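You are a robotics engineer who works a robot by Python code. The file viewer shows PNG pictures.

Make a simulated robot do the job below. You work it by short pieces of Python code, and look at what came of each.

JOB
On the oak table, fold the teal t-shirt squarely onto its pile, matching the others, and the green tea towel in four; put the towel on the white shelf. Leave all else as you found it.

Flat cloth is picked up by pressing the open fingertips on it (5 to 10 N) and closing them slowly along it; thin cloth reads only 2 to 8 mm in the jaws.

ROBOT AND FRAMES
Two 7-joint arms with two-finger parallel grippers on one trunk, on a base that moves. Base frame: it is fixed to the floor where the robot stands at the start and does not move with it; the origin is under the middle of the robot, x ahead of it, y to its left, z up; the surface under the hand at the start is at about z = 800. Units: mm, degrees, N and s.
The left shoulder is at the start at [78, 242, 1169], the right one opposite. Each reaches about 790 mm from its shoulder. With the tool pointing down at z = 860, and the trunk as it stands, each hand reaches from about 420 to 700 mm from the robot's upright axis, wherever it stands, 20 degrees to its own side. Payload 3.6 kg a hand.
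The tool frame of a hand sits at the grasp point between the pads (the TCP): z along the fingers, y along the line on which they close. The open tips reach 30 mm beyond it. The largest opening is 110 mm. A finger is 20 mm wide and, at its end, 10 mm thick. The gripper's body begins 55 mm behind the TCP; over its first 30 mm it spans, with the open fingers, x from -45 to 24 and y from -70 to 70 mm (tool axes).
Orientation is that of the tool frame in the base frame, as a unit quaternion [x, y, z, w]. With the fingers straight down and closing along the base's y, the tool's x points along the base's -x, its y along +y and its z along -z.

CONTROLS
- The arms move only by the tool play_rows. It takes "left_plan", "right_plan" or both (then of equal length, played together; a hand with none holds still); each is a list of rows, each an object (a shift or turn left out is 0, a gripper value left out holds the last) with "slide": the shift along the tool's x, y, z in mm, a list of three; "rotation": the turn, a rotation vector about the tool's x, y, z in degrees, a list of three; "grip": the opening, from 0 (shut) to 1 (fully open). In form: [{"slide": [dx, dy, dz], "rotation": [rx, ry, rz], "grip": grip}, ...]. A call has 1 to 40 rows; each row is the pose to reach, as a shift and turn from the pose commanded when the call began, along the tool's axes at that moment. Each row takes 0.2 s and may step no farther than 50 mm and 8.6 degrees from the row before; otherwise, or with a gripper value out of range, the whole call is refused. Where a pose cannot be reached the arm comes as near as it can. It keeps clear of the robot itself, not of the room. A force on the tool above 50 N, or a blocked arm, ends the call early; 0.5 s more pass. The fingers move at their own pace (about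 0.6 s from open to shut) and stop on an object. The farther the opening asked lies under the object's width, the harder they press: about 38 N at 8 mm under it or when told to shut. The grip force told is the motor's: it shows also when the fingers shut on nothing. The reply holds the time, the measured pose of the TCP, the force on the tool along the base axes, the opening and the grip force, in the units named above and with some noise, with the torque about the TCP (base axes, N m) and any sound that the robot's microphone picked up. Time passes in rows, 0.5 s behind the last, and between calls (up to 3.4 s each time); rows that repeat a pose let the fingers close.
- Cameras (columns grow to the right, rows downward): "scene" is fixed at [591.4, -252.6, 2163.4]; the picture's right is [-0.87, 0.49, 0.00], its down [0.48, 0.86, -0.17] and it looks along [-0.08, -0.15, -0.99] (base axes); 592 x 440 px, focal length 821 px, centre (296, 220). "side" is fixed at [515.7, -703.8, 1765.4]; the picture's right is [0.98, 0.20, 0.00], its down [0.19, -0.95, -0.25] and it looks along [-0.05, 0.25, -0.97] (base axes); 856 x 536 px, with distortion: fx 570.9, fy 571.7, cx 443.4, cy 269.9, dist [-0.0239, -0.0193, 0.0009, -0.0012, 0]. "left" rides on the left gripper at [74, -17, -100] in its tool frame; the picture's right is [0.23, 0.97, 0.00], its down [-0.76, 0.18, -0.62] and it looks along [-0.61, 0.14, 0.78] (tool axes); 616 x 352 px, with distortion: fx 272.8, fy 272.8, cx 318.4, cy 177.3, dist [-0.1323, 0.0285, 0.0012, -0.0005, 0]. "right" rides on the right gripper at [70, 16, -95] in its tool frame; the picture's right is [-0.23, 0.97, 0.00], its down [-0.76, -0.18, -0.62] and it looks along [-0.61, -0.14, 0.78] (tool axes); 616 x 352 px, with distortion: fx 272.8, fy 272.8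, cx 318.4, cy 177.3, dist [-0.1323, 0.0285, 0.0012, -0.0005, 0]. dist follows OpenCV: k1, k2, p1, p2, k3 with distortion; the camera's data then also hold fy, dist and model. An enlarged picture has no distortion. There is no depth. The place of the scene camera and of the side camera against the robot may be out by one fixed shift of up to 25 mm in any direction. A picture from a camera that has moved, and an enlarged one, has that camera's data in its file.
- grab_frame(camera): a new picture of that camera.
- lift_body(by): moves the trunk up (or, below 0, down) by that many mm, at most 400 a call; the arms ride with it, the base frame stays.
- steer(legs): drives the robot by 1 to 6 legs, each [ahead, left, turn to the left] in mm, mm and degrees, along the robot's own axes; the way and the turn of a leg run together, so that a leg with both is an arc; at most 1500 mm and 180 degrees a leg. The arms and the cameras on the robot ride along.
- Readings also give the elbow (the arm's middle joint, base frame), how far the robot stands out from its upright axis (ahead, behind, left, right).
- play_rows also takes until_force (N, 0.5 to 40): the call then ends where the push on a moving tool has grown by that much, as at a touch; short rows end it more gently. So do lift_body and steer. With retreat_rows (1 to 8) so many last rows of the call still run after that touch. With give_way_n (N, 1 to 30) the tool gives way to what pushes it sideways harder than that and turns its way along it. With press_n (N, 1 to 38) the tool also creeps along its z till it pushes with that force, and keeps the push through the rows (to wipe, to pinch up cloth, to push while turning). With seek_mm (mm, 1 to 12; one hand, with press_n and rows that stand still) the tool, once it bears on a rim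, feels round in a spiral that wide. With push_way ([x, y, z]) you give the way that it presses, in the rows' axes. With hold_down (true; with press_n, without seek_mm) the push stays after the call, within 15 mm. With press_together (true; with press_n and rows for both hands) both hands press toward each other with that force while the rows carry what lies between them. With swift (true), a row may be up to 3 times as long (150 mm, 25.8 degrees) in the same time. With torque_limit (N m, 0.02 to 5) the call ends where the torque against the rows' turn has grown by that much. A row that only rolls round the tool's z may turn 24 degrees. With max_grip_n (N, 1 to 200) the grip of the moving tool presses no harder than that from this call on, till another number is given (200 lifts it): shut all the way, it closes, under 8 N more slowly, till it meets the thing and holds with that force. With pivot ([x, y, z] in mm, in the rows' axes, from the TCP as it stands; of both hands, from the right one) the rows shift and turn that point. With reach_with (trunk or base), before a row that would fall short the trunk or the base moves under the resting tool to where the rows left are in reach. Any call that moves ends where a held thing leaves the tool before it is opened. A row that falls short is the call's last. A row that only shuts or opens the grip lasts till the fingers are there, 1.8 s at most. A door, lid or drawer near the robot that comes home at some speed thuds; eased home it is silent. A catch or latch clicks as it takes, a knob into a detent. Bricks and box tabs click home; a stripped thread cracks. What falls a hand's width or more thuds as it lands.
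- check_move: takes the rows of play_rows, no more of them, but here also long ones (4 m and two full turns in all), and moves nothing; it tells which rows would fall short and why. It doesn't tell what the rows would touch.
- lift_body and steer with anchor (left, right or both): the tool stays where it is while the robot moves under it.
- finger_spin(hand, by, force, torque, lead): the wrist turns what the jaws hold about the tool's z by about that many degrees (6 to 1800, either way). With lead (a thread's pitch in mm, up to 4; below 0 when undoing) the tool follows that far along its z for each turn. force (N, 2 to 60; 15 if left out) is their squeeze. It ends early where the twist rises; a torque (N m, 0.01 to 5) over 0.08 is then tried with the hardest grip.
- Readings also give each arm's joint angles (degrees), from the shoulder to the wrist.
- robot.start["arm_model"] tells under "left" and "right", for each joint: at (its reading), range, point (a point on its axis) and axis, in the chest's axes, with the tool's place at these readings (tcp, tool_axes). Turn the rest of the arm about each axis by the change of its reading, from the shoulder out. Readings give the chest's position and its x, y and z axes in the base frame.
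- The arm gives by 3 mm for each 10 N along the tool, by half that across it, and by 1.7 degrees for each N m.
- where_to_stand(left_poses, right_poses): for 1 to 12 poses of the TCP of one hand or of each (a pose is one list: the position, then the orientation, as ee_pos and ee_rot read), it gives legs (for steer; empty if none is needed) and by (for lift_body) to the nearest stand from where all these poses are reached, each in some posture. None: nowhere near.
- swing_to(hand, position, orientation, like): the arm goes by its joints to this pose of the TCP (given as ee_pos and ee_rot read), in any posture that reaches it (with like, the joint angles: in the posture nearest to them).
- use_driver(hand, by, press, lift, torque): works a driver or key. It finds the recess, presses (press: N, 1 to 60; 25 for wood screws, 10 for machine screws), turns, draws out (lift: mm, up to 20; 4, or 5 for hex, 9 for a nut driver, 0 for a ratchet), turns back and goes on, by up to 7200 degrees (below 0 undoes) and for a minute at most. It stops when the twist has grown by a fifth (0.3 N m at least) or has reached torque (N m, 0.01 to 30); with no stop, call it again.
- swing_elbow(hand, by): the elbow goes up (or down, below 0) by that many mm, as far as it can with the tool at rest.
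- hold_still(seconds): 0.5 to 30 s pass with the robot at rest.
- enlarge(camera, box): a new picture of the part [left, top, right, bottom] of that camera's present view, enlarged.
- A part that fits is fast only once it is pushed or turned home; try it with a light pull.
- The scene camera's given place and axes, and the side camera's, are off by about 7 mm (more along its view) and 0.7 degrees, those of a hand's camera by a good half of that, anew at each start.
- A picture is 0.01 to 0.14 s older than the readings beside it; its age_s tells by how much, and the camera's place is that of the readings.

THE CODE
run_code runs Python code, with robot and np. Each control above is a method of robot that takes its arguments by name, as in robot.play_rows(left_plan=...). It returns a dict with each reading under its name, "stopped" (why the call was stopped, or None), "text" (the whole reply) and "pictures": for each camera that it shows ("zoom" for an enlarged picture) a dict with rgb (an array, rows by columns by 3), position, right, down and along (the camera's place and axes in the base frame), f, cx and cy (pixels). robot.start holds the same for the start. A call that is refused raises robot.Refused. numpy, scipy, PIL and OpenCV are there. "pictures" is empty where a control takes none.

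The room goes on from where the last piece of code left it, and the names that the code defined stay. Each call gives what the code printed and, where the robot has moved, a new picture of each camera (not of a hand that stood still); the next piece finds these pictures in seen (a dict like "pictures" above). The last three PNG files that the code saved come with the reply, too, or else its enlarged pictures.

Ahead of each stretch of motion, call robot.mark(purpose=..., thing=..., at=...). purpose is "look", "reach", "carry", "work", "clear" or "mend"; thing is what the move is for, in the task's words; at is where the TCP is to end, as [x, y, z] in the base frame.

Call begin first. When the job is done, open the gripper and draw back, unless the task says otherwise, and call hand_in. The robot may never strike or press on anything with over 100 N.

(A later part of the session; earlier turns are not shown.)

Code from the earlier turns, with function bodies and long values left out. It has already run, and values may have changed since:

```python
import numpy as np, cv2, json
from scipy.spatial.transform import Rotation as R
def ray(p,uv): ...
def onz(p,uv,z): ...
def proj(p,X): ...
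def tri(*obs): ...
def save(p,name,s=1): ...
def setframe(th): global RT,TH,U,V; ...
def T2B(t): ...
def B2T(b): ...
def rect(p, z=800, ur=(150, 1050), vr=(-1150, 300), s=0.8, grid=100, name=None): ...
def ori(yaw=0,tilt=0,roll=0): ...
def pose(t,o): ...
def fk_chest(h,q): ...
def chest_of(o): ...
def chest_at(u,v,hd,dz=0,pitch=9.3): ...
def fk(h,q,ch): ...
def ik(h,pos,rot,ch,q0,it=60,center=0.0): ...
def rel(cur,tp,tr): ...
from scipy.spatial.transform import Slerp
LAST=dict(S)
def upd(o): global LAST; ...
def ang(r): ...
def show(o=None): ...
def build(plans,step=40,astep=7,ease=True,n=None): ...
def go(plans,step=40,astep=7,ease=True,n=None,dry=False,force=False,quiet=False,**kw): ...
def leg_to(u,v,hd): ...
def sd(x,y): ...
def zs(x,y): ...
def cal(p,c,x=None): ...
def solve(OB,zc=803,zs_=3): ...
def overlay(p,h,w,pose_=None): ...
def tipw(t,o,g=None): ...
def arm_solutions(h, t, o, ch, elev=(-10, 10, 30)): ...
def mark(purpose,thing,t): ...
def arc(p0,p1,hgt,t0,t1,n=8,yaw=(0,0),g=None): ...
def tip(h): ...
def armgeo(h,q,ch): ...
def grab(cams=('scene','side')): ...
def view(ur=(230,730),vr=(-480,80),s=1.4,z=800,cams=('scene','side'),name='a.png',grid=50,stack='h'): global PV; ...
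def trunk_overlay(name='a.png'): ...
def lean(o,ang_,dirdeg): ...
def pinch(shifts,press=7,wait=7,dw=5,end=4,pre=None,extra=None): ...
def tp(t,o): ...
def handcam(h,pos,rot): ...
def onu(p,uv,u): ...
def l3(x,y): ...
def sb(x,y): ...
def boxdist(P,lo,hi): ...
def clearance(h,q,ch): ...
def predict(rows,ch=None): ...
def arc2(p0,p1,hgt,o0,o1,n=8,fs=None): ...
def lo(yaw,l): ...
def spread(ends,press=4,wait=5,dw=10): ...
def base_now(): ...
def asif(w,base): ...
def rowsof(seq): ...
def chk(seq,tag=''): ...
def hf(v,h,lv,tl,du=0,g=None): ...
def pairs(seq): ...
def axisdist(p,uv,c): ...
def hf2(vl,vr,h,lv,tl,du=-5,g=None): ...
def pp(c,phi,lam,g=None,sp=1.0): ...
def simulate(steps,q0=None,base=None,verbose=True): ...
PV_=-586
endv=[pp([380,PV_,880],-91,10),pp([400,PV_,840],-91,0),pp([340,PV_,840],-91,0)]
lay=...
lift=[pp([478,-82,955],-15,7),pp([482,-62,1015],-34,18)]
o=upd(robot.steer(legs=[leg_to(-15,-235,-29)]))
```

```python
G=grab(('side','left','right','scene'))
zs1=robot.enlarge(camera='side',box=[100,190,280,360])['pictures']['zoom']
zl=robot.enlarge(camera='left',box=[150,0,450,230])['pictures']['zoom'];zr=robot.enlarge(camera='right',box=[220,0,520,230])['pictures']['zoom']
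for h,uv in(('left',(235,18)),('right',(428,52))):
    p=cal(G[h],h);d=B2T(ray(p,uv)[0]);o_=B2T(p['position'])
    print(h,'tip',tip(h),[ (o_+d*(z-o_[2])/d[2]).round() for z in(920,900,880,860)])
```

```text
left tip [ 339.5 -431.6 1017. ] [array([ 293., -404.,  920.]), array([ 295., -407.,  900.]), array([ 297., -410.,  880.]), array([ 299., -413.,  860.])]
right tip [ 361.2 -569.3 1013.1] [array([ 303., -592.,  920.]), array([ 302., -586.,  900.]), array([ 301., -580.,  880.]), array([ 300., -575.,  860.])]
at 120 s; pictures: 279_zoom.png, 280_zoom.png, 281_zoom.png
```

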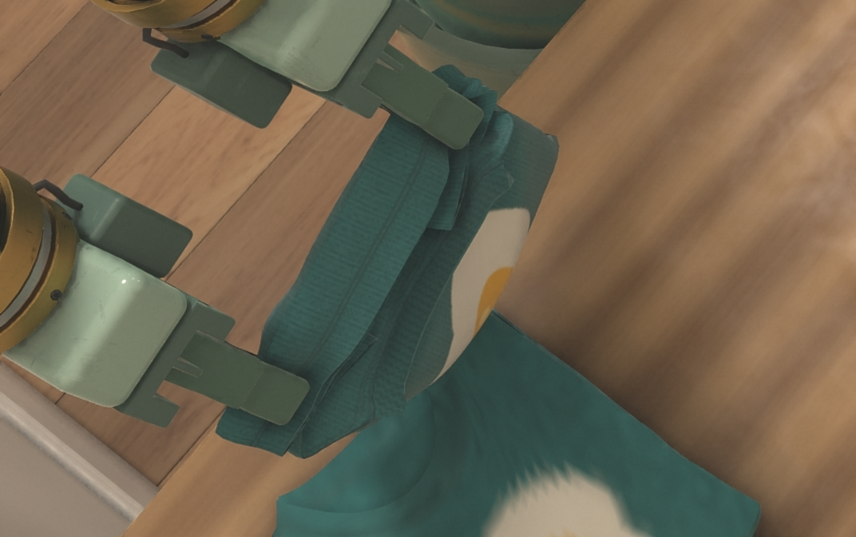

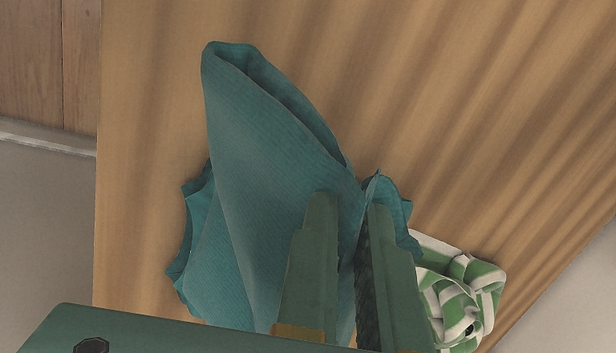

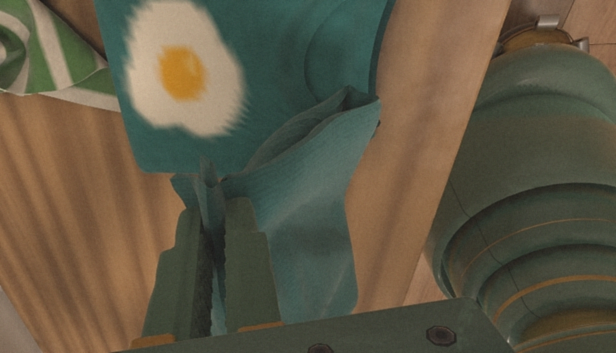

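```python
lay=[pp([440,PV_+15,1015],-87,32),pp([530,PV_,992],-91,44)]
rest=[pp([524,PV_,970],-91,44),pp([497,PV_,950],-91,44),pp([455,PV_,915],-91,43),pp([415,PV_,875],-91,42),pp([390,PV_,848],-91,40)]
simulate([('move',lay),('move',rest)]);ok=chk(lay+rest)
if ok:
    go(pairs(lay),step=25)
    robot.hold_still(seconds=0.5) if False else None
    G=grab(('side','left','right','scene'))
```

```text
move left {'shelf': 156, 'table': 205, 'wall': 273} err 0 tcp [ 510. -516. 1016.] elb [ 442. -232. 1173.] [101, 2, -95, 81, 92, -123, 58]
  move right {'shelf': 235, 'table': 174, 'wall': 70} err 0 tcp [ 508. -655. 1011.] elb [ 127. -678. 1002.] [62, 18, -33, 91, 67, -97, -51]
  move left {'shelf': 165, 'table': 69, 'wall': 273} err 0.6 tcp [ 372. -516.  873.] elb [ 396. -278. 1100.] [88, -10, -107, 85, 91, -124, 81]
  move right {'shelf': 241, 'table': 64, 'wall': 109} err 0 tcp [ 370. -655.  869.] elb [ -27. -689.  931.] [31, 34, -31, 113, 60, -85, -53]
 every row is in reach
stopped: None | t 122.9 | base [  -7.2 -237. ] -29.0 chest [  40.4 -265.1 1171.2]
  left [ 510.8 -516.3 1016. ] [-91.1  -0.1  43.9] w 8.8 gf 30.7 F [-0.6  0.2 -0.6] elb [ 437.9 -230.9 1180.2] q [102.0, 2.0, -96.0, 81.0, 92.0, -120.0, 57.0]
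  right [ 508.9 -654.5 1010.3] [ 88.7  -0.2 -43.7] w 7.9 gf 32.9 F [-0.6 -0.7  0.3] elb [ 125.2 -682.3 1008.9] q [63.0, 18.0, -36.0, 90.0, 67.0, -96.0, -50.0]
   {"left joints allow a turn about the tool's z of": [230.0, -110.0], "right joints allow a turn about the tool's z of": [250.0, -130.0]}
at 123 s; pictures: scene, right, left, side
```

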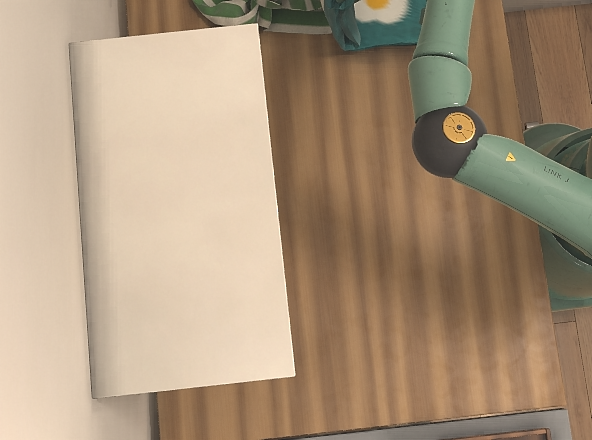

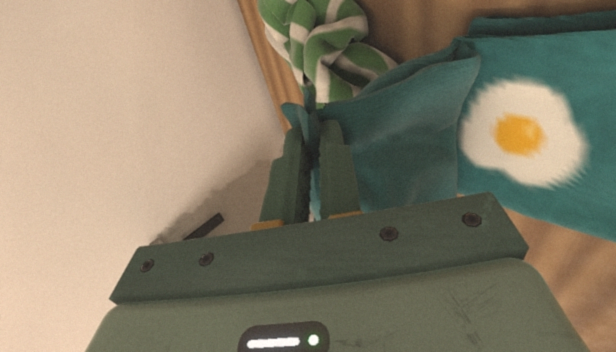

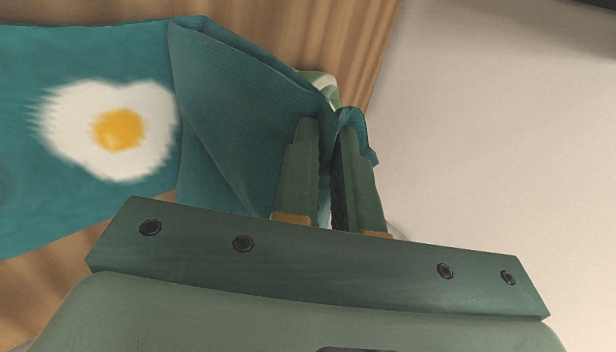

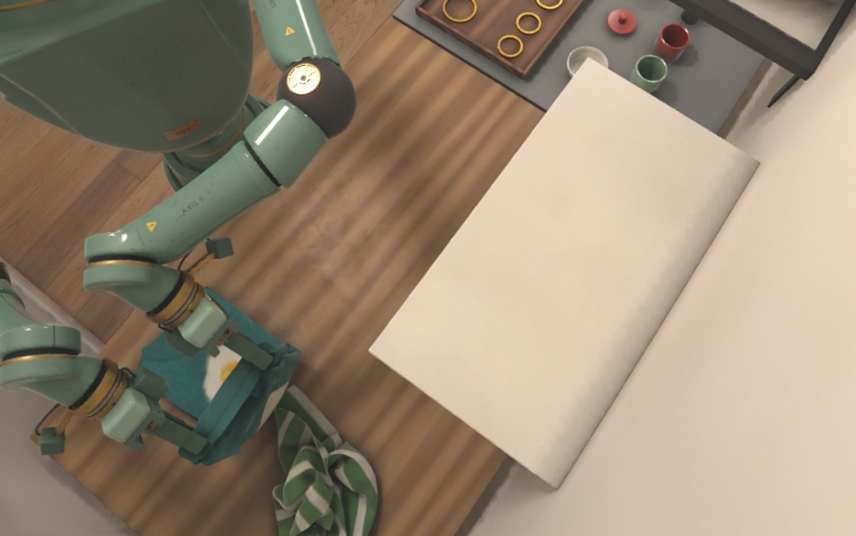

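```python
L=cal(G['left'],'left');Rr=cal(G['right'],'right')
for n,a,b in[('bottom left',(167,20),(457,193)),('bottom right',(177,190),(480,57)),('yolk',(119,130),(519,135))]:
    X_,e=tri((L,a),(Rr,b));print(n,B2T(X_),e)
for h,p,uv in(('left',L,(167,20)),('right',Rr,(480,57))):
    d=B2T(ray(p,uv)[0]);o_=B2T(p['position']);print(h,tip(h),[(o_+d*(z-o_[2])/d[2]).round() for z in(860,845,830)])
view(ur=(260,620),vr=(-760,-420),z=821,s=2.2,cams=('left','right'))
view(ur=(260,620),vr=(-760,-420),z=821,s=2.2,cams=('side','scene'),name='b.png')
```

```text
bottom left [ 505.6 -495.5  832.2] [3.7, 3.7]
bottom right [ 490.7 -655.8  850.8] [5.3, 5.3]
yolk [ 456.1 -584.5  830.4] [3.7, 3.7]
left [ 531.5 -516.7  994.4] [array([ 501., -490.,  860.]), array([ 505., -493.,  845.]), array([ 510., -496.,  830.])]
right [ 529.6 -655.   988.6] [array([ 483., -659.,  860.]), array([ 487., -654.,  845.]), array([ 491., -650.,  830.])]
at 123 s; pictures: a.png, b.png
```

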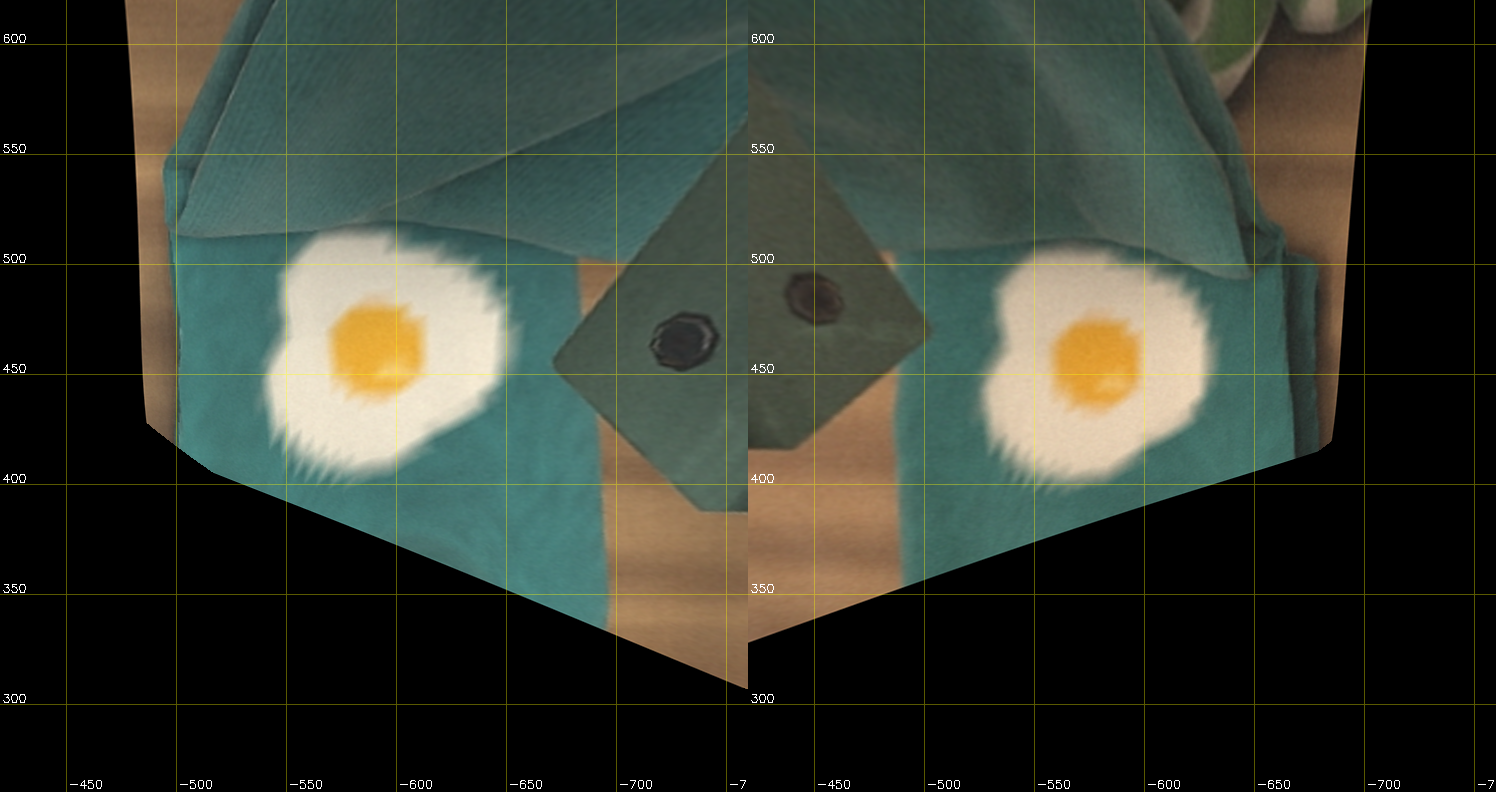

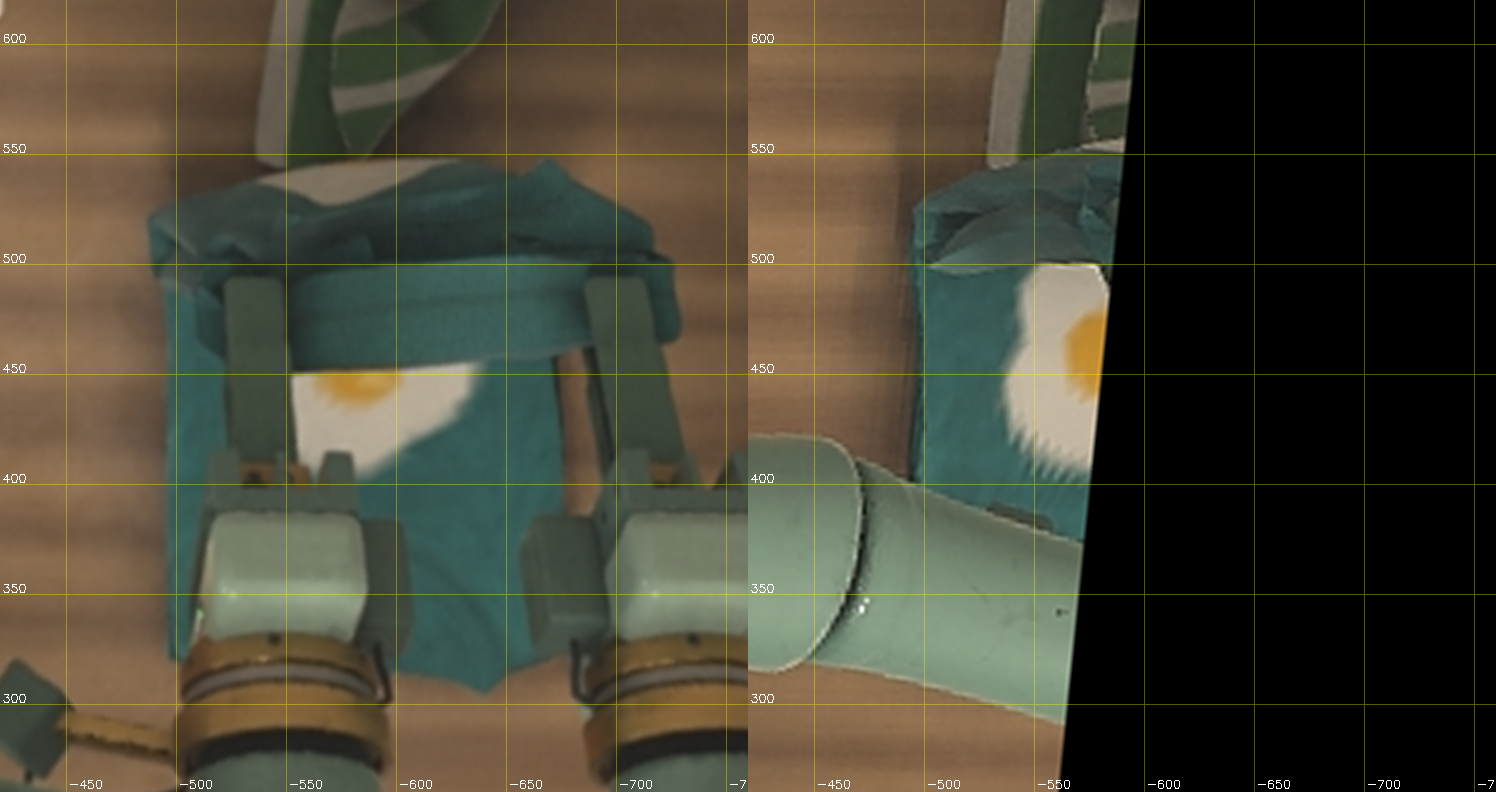

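```python
PV_=-588
mark('carry','teal t-shirt',[385,-518,905])
go(pairs([pp([545,PV_,984],-91,44),pp([522,PV_,972],-91,44),pp([482,PV_,953],-91,44),pp([442,PV_,922],-91,43),pp([410,PV_,888],-91,42)]),step=20)
view(ur=(260,620),vr=(-760,-420),z=835,s=2.2,cams=('side','scene'),name='b.png')
```

```text
stopped: None | t 125.7 | base [  -7.2 -237. ] -29.0 chest [  40.3 -265.1 1170.7]
  left [ 390.9 -518.1  911.6] [-90.9  -0.   42.4] w 8.8 gf 30.2 F [-0.1 -0.2 -0.2] elb [ 402.1 -274.2 1130. ] q [94.0, -9.0, -106.0, 87.0, 95.0, -125.0, 81.0]
  right [ 388.4 -658.2  908.4] [ 89.5   0.4 -42.3] w 8.1 gf 32.8 F [-0.2 -0.2  0.1] elb [  -7.8 -703.1  948.2] q [38.0, 35.0, -32.0, 113.0, 64.0, -87.0, -50.0]
   {"left joints allow a turn about the tool's z of": [250.0, -90.0], "right joints allow a turn about the tool's z of": [200.0, -130.0]}
at 126 s; pictures: scene, right, left, side, b.png
```

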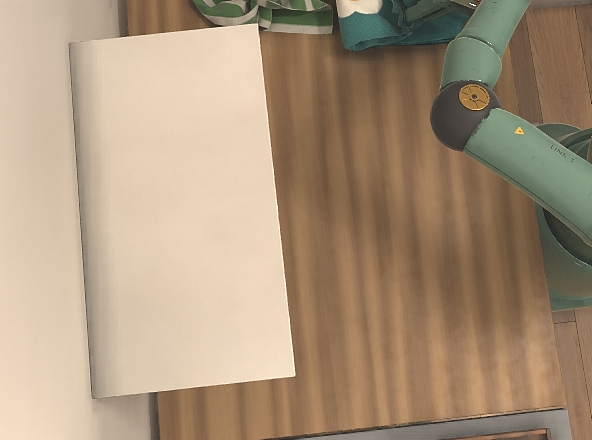

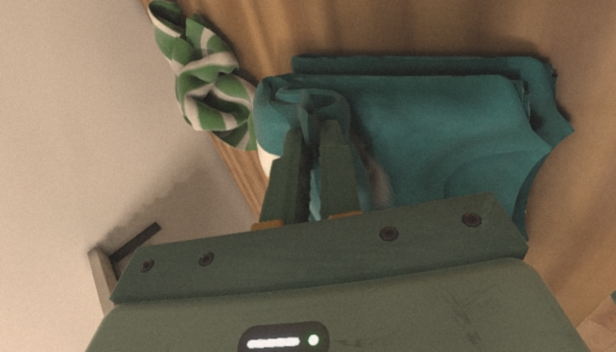

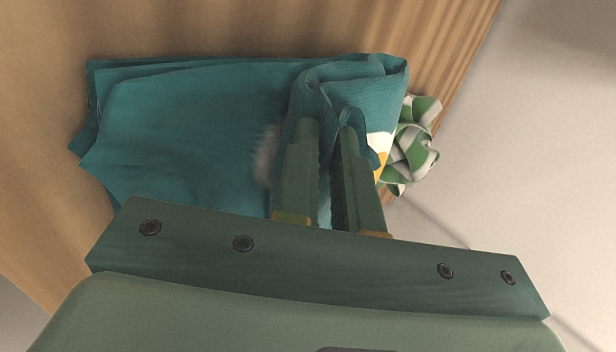

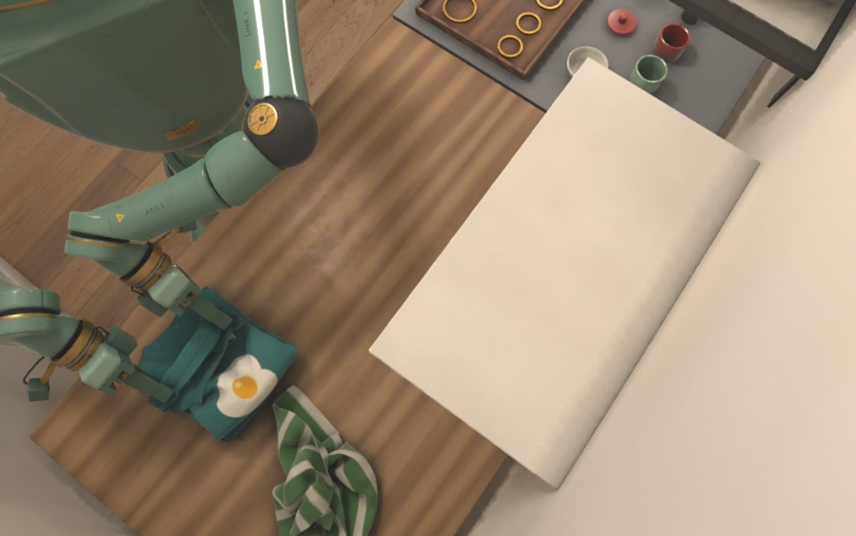

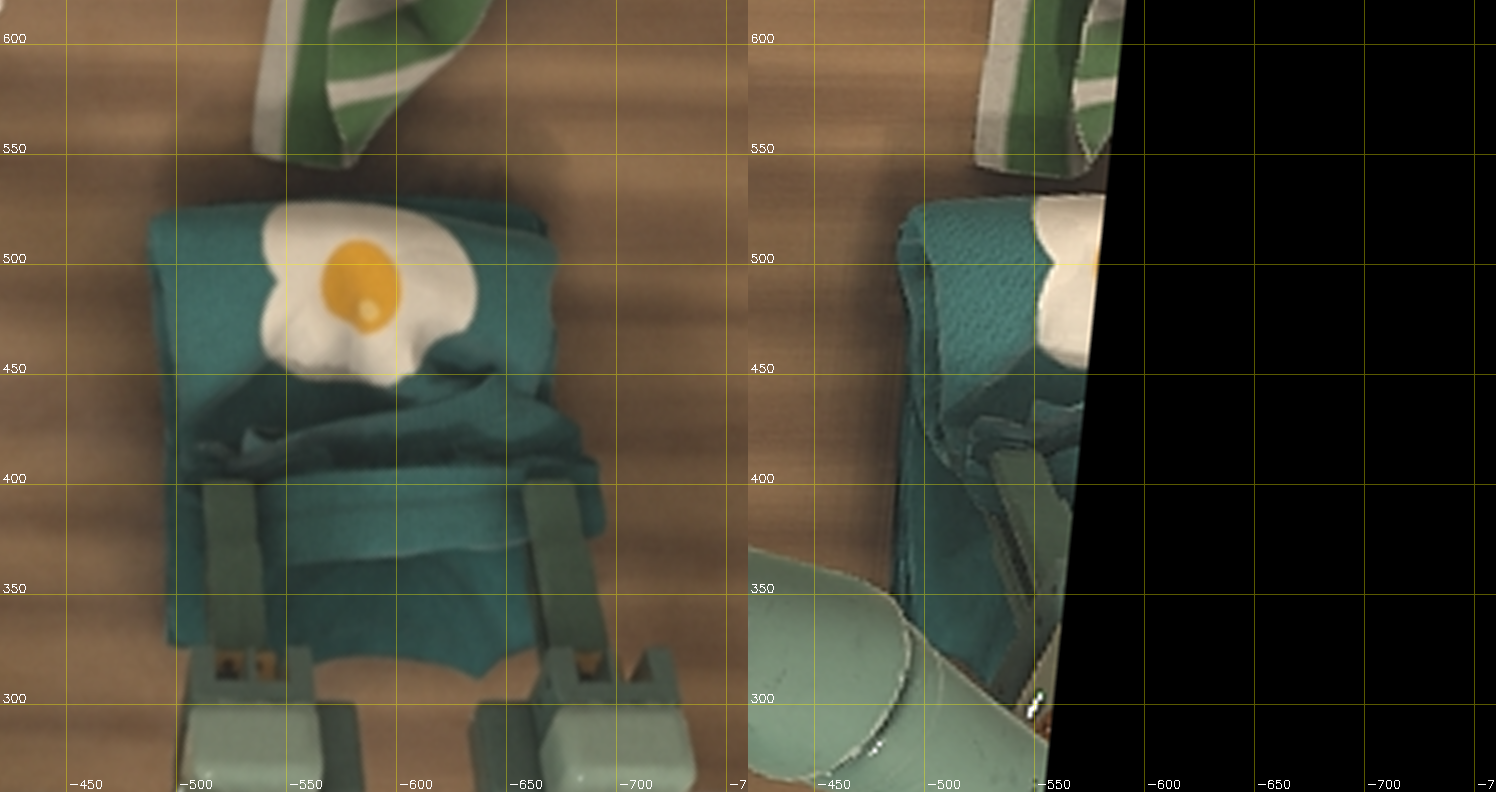

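```python
pl=pairs([pp([393,PV_,870],-91,42),pp([376,PV_,855],-91,42)])
go(pl,step=12)
view(ur=(260,620),vr=(-760,-420),z=835,s=2.2,cams=('side','scene'),name='b.png')
view(ur=(260,620),vr=(-760,-420),z=835,s=2.2,cams=('left','right'),name='a.png')
```

```text
stopped: None | t 131.2 | base [  -7.2 -237.1] -29.0 chest [  40.5 -264.6 1170.8]
  left [ 358.5 -518.5  881.3] [-91.2   0.2  42.4] w 9.4 gf 32.0 F [2.1 0.2 4.3] elb [ 384.8 -288.4 1112.1] q [90.0, -13.0, -109.0, 86.0, 94.0, -125.0, 85.0]
  right [ 355.1 -656.4  876.3] [ 88.6  -0.3 -42.6] w 8.2 gf 34.1 F [ 1.3 -0.3  2.8] elb [ -48.6 -697.   937.1] q [30.0, 38.0, -30.0, 117.0, 58.0, -82.0, -52.0]
   {"left joints allow a turn about the tool's z of": [250.0, -90.0], "right joints allow a turn about the tool's z of": [180.0, -140.0]}
at 131 s; pictures: scene, right, left, side, b.png, a.png
```

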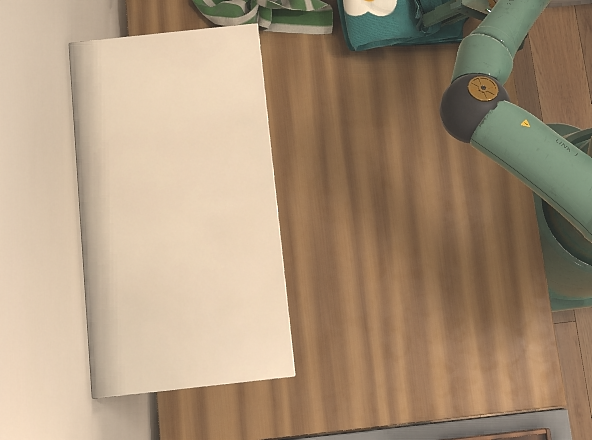

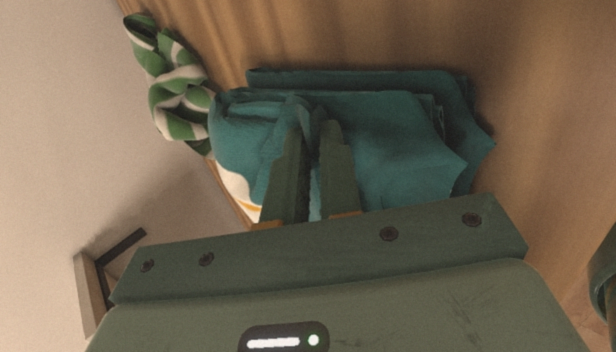

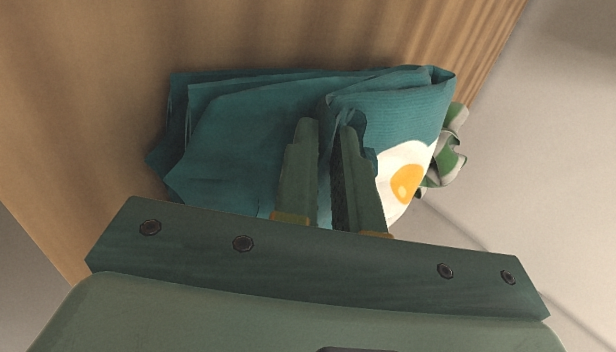

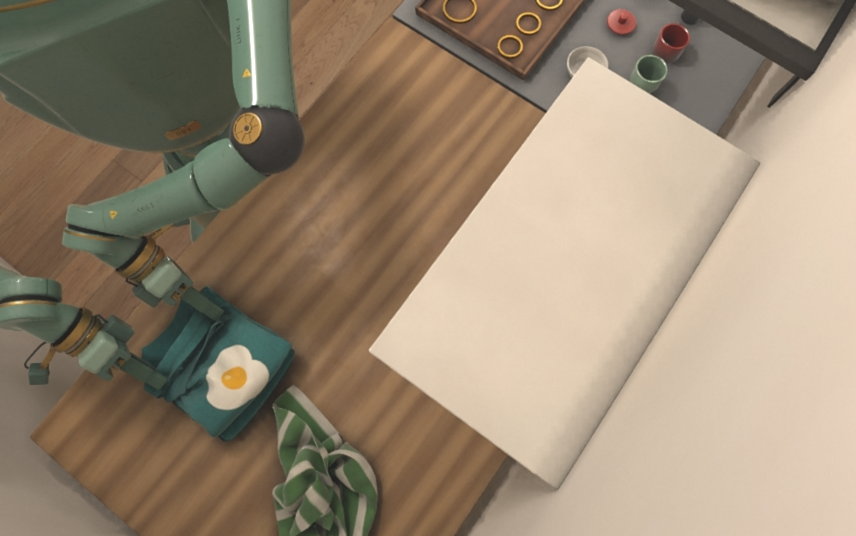

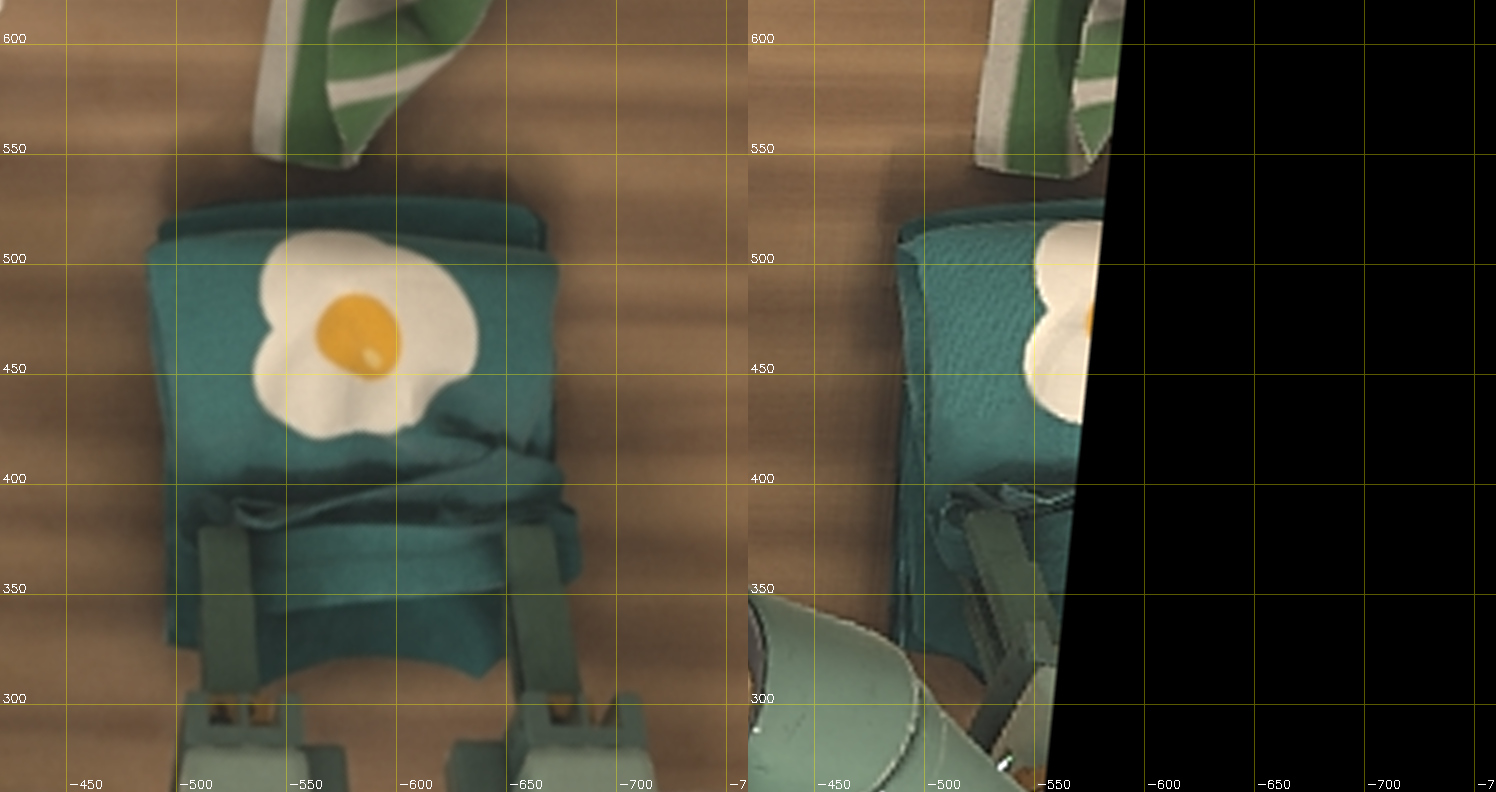

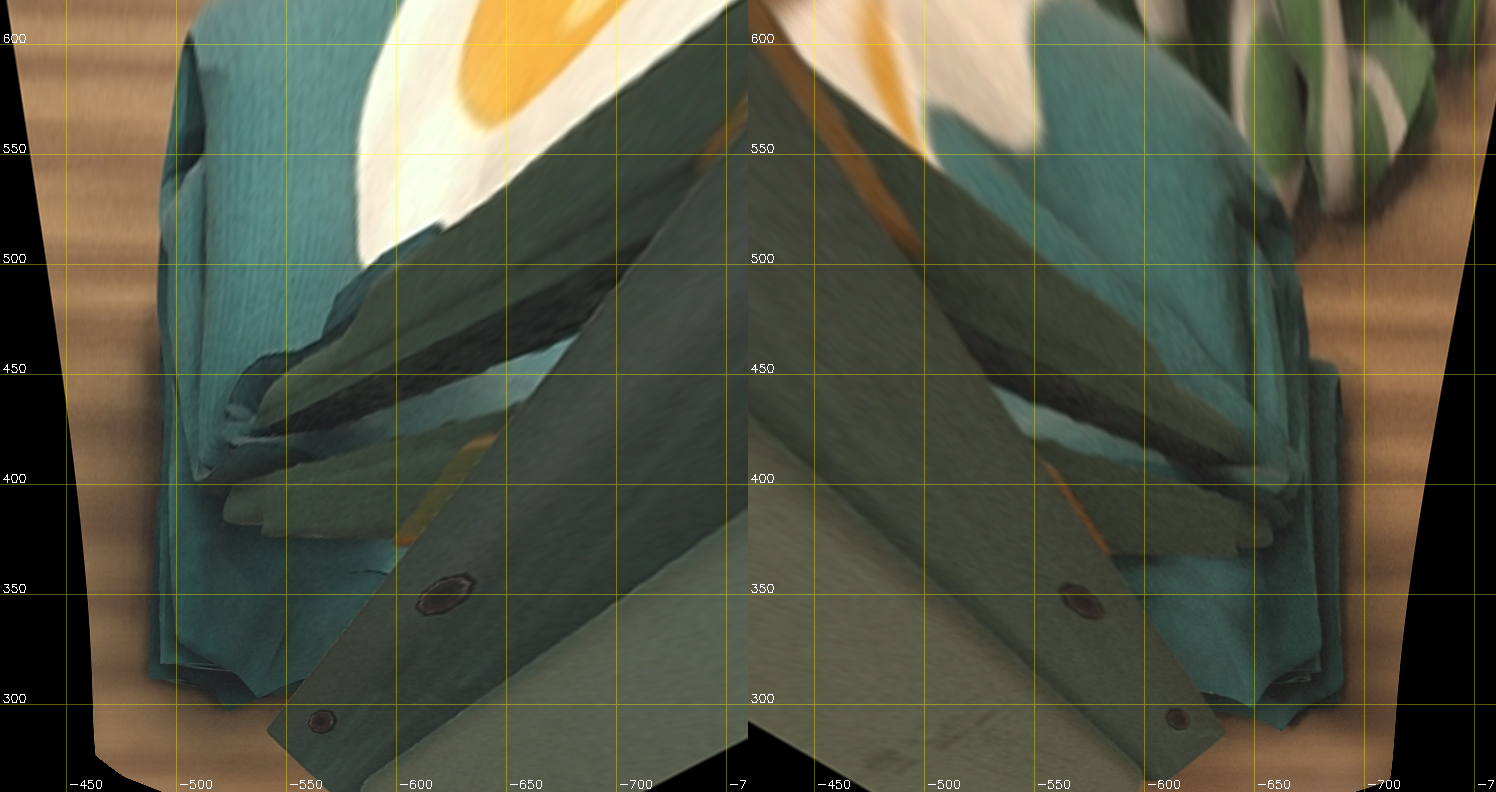

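```python
mark('clear','teal t-shirt',[370,-518,945])
pl=pairs([pp([381,PV_,864],-91,42,0.28),pp([382,PV_,866],-91,42,0.3),pp([352,PV_,890],-91,38,0.3),pp([350,PV_,915],-91,15,0.3)])
go(pl,step=14,n=11)
view(ur=(260,620),vr=(-760,-420),z=840,s=2.2,cams=('left','right'),name='a.png')
view(ur=(260,620),vr=(-760,-420),z=840,s=2.2,cams=('side','scene'),name='b.png')
```

```text
stopped: None | t 134.0 | base [  -7.3 -237.1] -29.0 chest [  40.5 -264.8 1171.4]
  left [ 343.  -518.5  945.8] [-90.8  -0.2  14.4] w 32.4 gf 0.0 F [-0.2  0.2 -0.1] elb [ 417.4 -256.4 1130.1] q [92.0, -4.0, -90.0, 88.0, 112.0, -121.0, 71.0]
  right [ 341.8 -657.2  940.4] [ 89.   -0.  -14.2] w 32.2 gf 0.0 F [ 0.2 -0.1 -0.2] elb [  39.1 -744.3 1020.9] q [60.0, 39.0, -46.0, 109.0, 103.0, -125.0, -22.0]
   {"left joints allow a turn about the tool's z of": [260.0, -110.0], "right joints allow a turn about the tool's z of": [200.0, -160.0]}
at 134 s; pictures: scene, right, left, side, a.png, b.png
```

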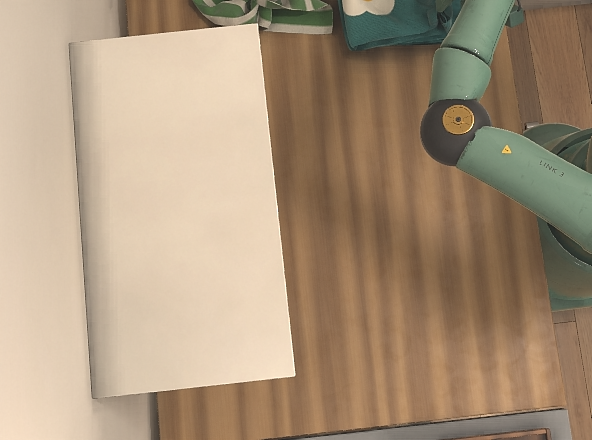

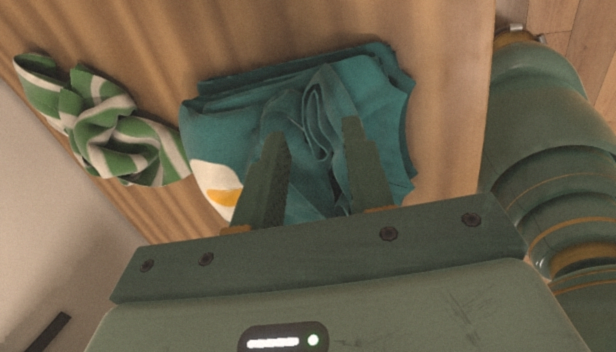

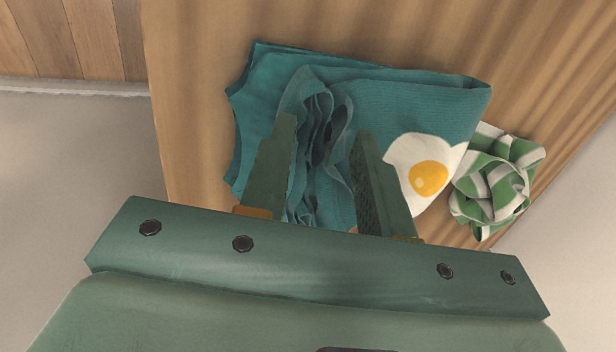

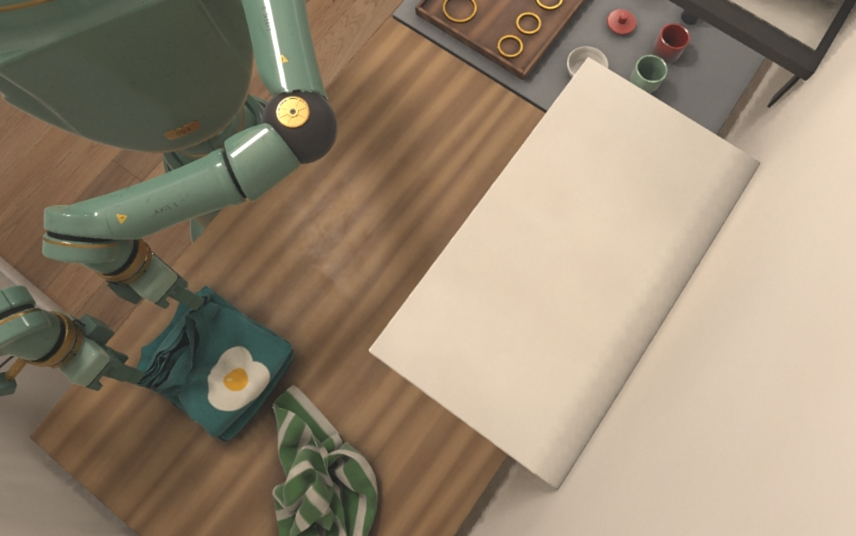

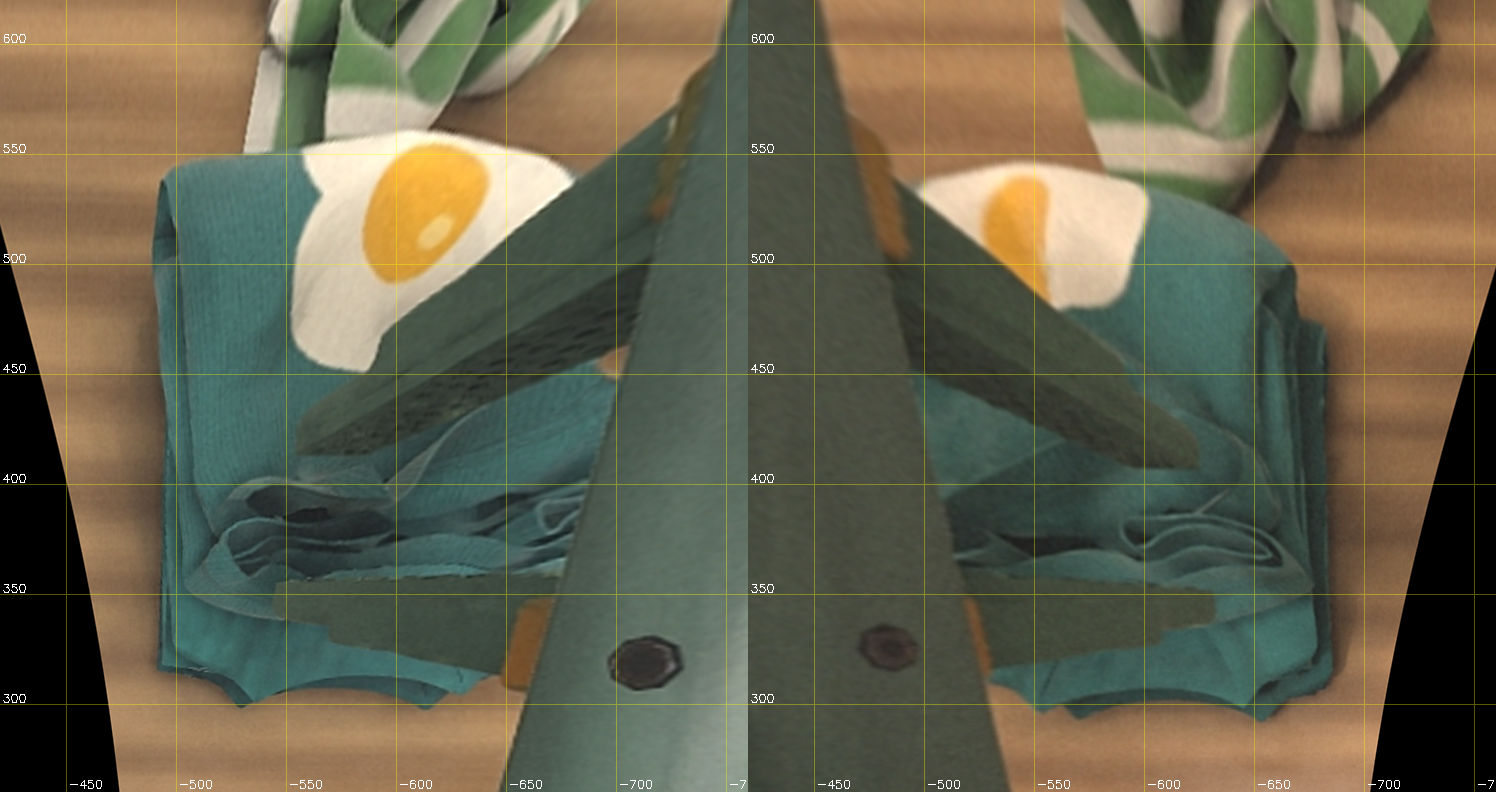

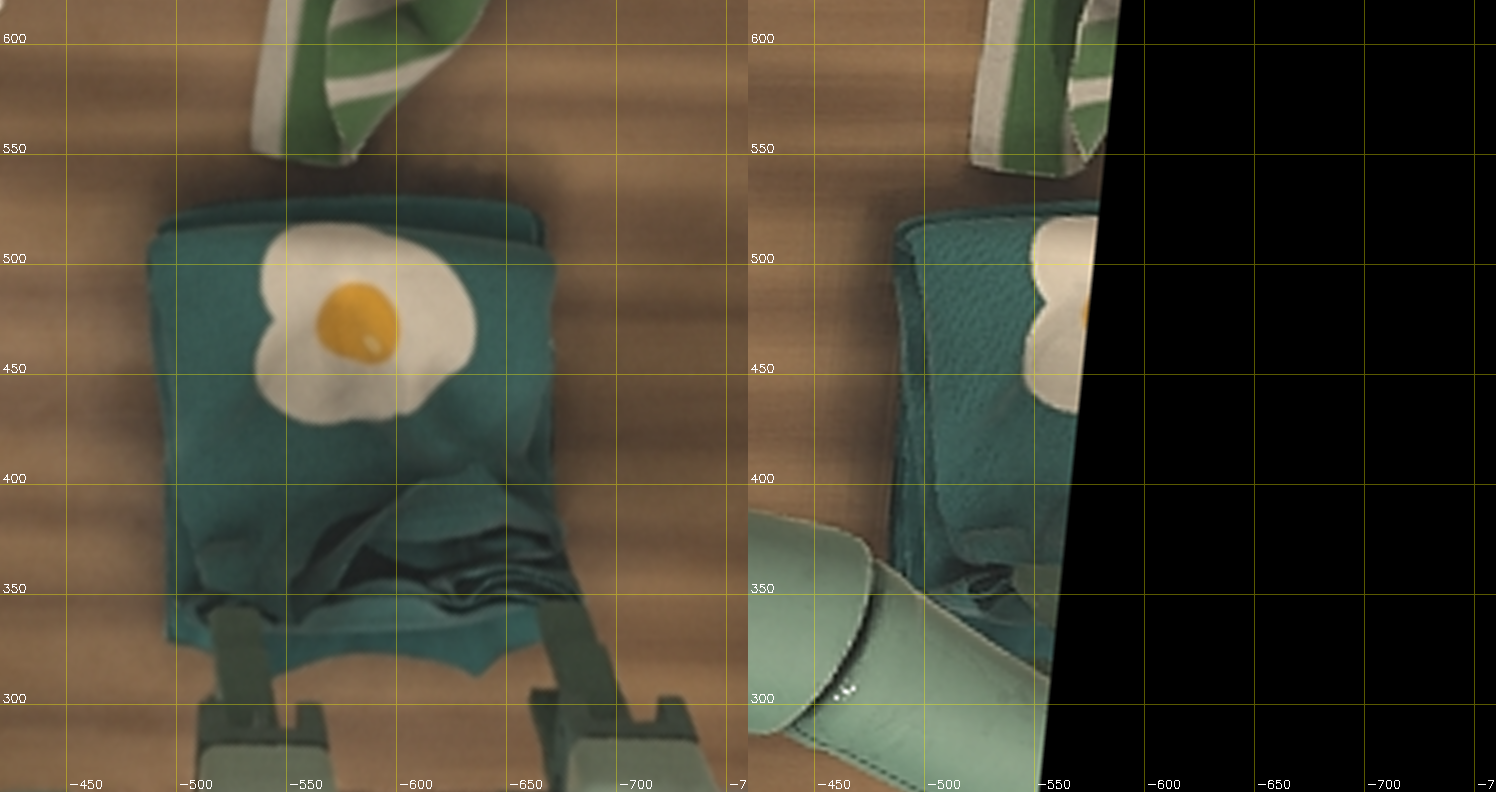

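```python
G=grab(('side','left','right','scene'));L=cal(G['left'],'left');Rr=cal(G['right'],'right');Sd=cal(G['side'],'side')
X_,e=tri((L,(428,177)),(Rr,(222,197)),(Sd,(236,379)));print('yolk',B2T(X_),e)
X_,e=tri((L,(226,91)),(Rr,(415,187)));print('pile neck L',B2T(X_),e)
za=robot.enlarge(camera='left',box=[200,20,520,240]);zb=robot.enlarge(camera='right',box=[150,20,470,240]);zc=robot.enlarge(camera='side',box=[120,280,310,450])
save(np.vstack([za['pictures']['zoom']['rgb'],zb['pictures']['zoom']['rgb']]),'a.png',1.8);save(zc['pictures']['zoom'],'b.png',1.2)
```

```text
yolk [ 482.  -577.1  875.2] [2.4, 2.7, 2.0]
pile neck L [ 297.4 -537.5  822.6] [2.0, 2.0]
at 134 s; pictures: a.png, b.png
```

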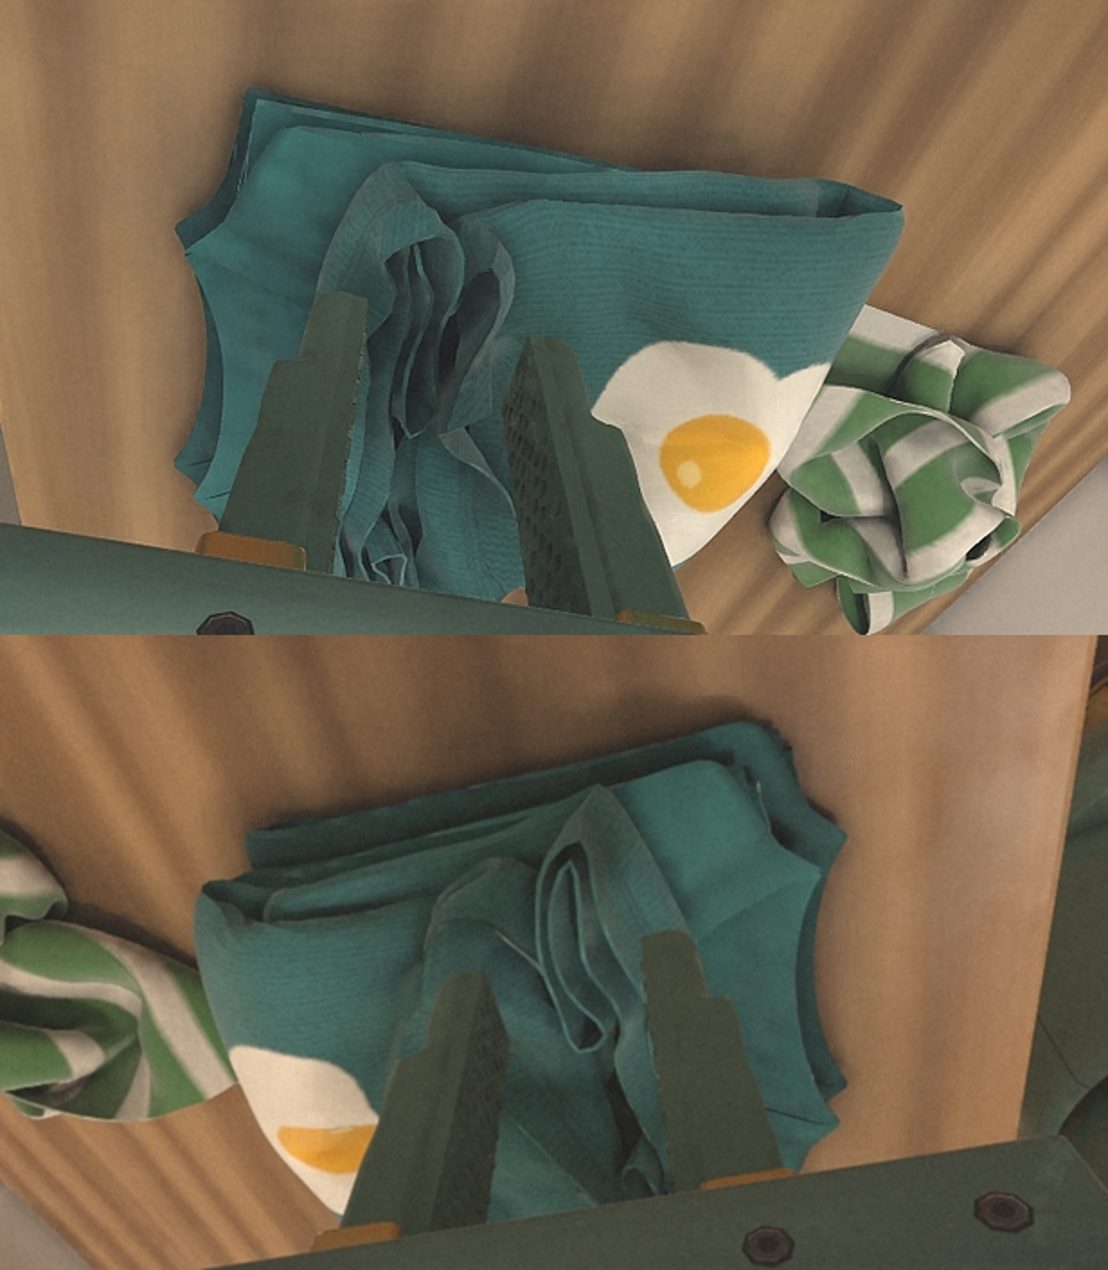

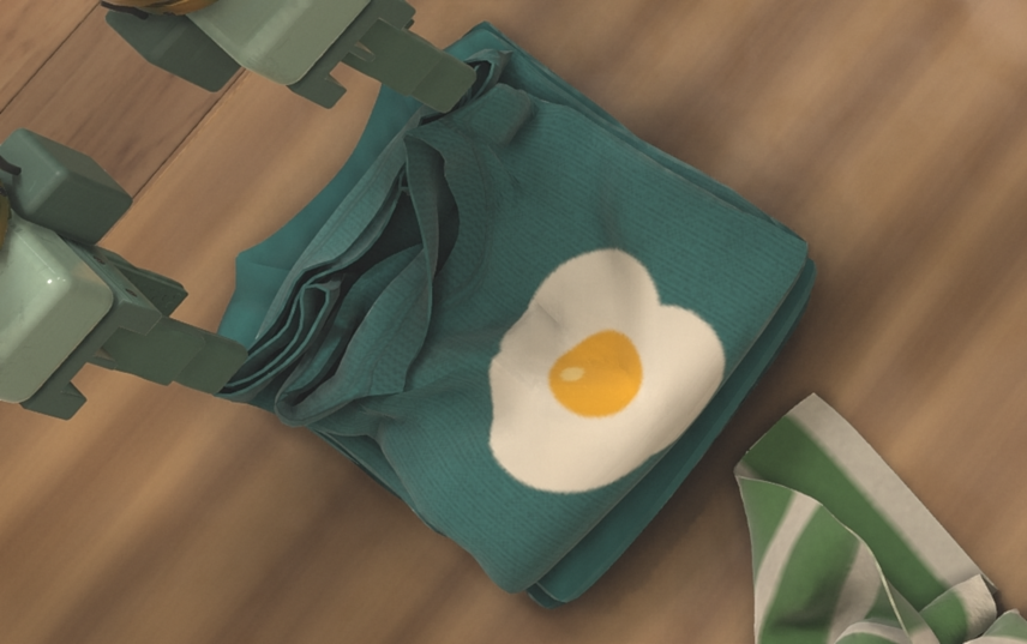

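```python
def pq(u,z,l,g,vl=-524,vr=-652):
    return (tipw([u,vl,z+2],lean(ori(-90),l,0),g),tipw([u-2,vr,z-2],lean(ori(90),l,0),g))
seq=[pq(400,908,-5,0.1),pq(428,890,1,0.03),pq(430,870,2,0.03)]
simulate([('move',seq+[pq(375,850,2,1)])]);chk(seq+[pq(375,850,2,1)])
mark('work','teal t-shirt',[376,-524,882])
go(pairs(seq),step=22,quiet=True)
spread({'left':(110,180),'right':(110,180)},wait=8)
view(ur=(260,620),vr=(-760,-420),z=850,s=2.2,cams=('left','right'),name='a.png')
```

```text
move left {'shelf': 177, 'table': 130, 'wall': 264} err 0.1 tcp [ 376. -524.  882.] elb [ 418. -237. 1067.] [79, -1, -81, 74, 108, -113, 50]
  move right {'shelf': 271, 'table': 126, 'wall': 76} err 0.2 tcp [ 374. -652.  878.] elb [ 102. -711. 1018.] [65, 27, -55, 86, 107, -133, -24]
 every row is in reach
stopped: None | t 140.4 | base [  -7.2 -237. ] -29.0 chest [  40.6 -264.9 1170.9]
  left [ 377.1 -524.2  887.7] [-89.9   0.1  -2. ] w 110.0 gf 0.1 F [0.9 0.2 1.5] elb [ 418.1 -236.4 1073.8] q [81.0, -1.0, -82.0, 74.0, 109.0, -113.0, 49.0]
  right [ 374.6 -652.2  880.9] [90.2  0.2  1.5] w 110.0 gf 0.0 F [ 1.  -0.1  1.7] elb [ 100.6 -710.5 1020.1] q [65.0, 27.0, -55.0, 86.0, 107.0, -132.0, -25.0]
   {"left joints allow a turn about the tool's z of": [230.0, -160.0], "right joints allow a turn about the tool's z of": [200.0, -160.0]}
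at 141 s; pictures: scene, right, left, side, a.png
```

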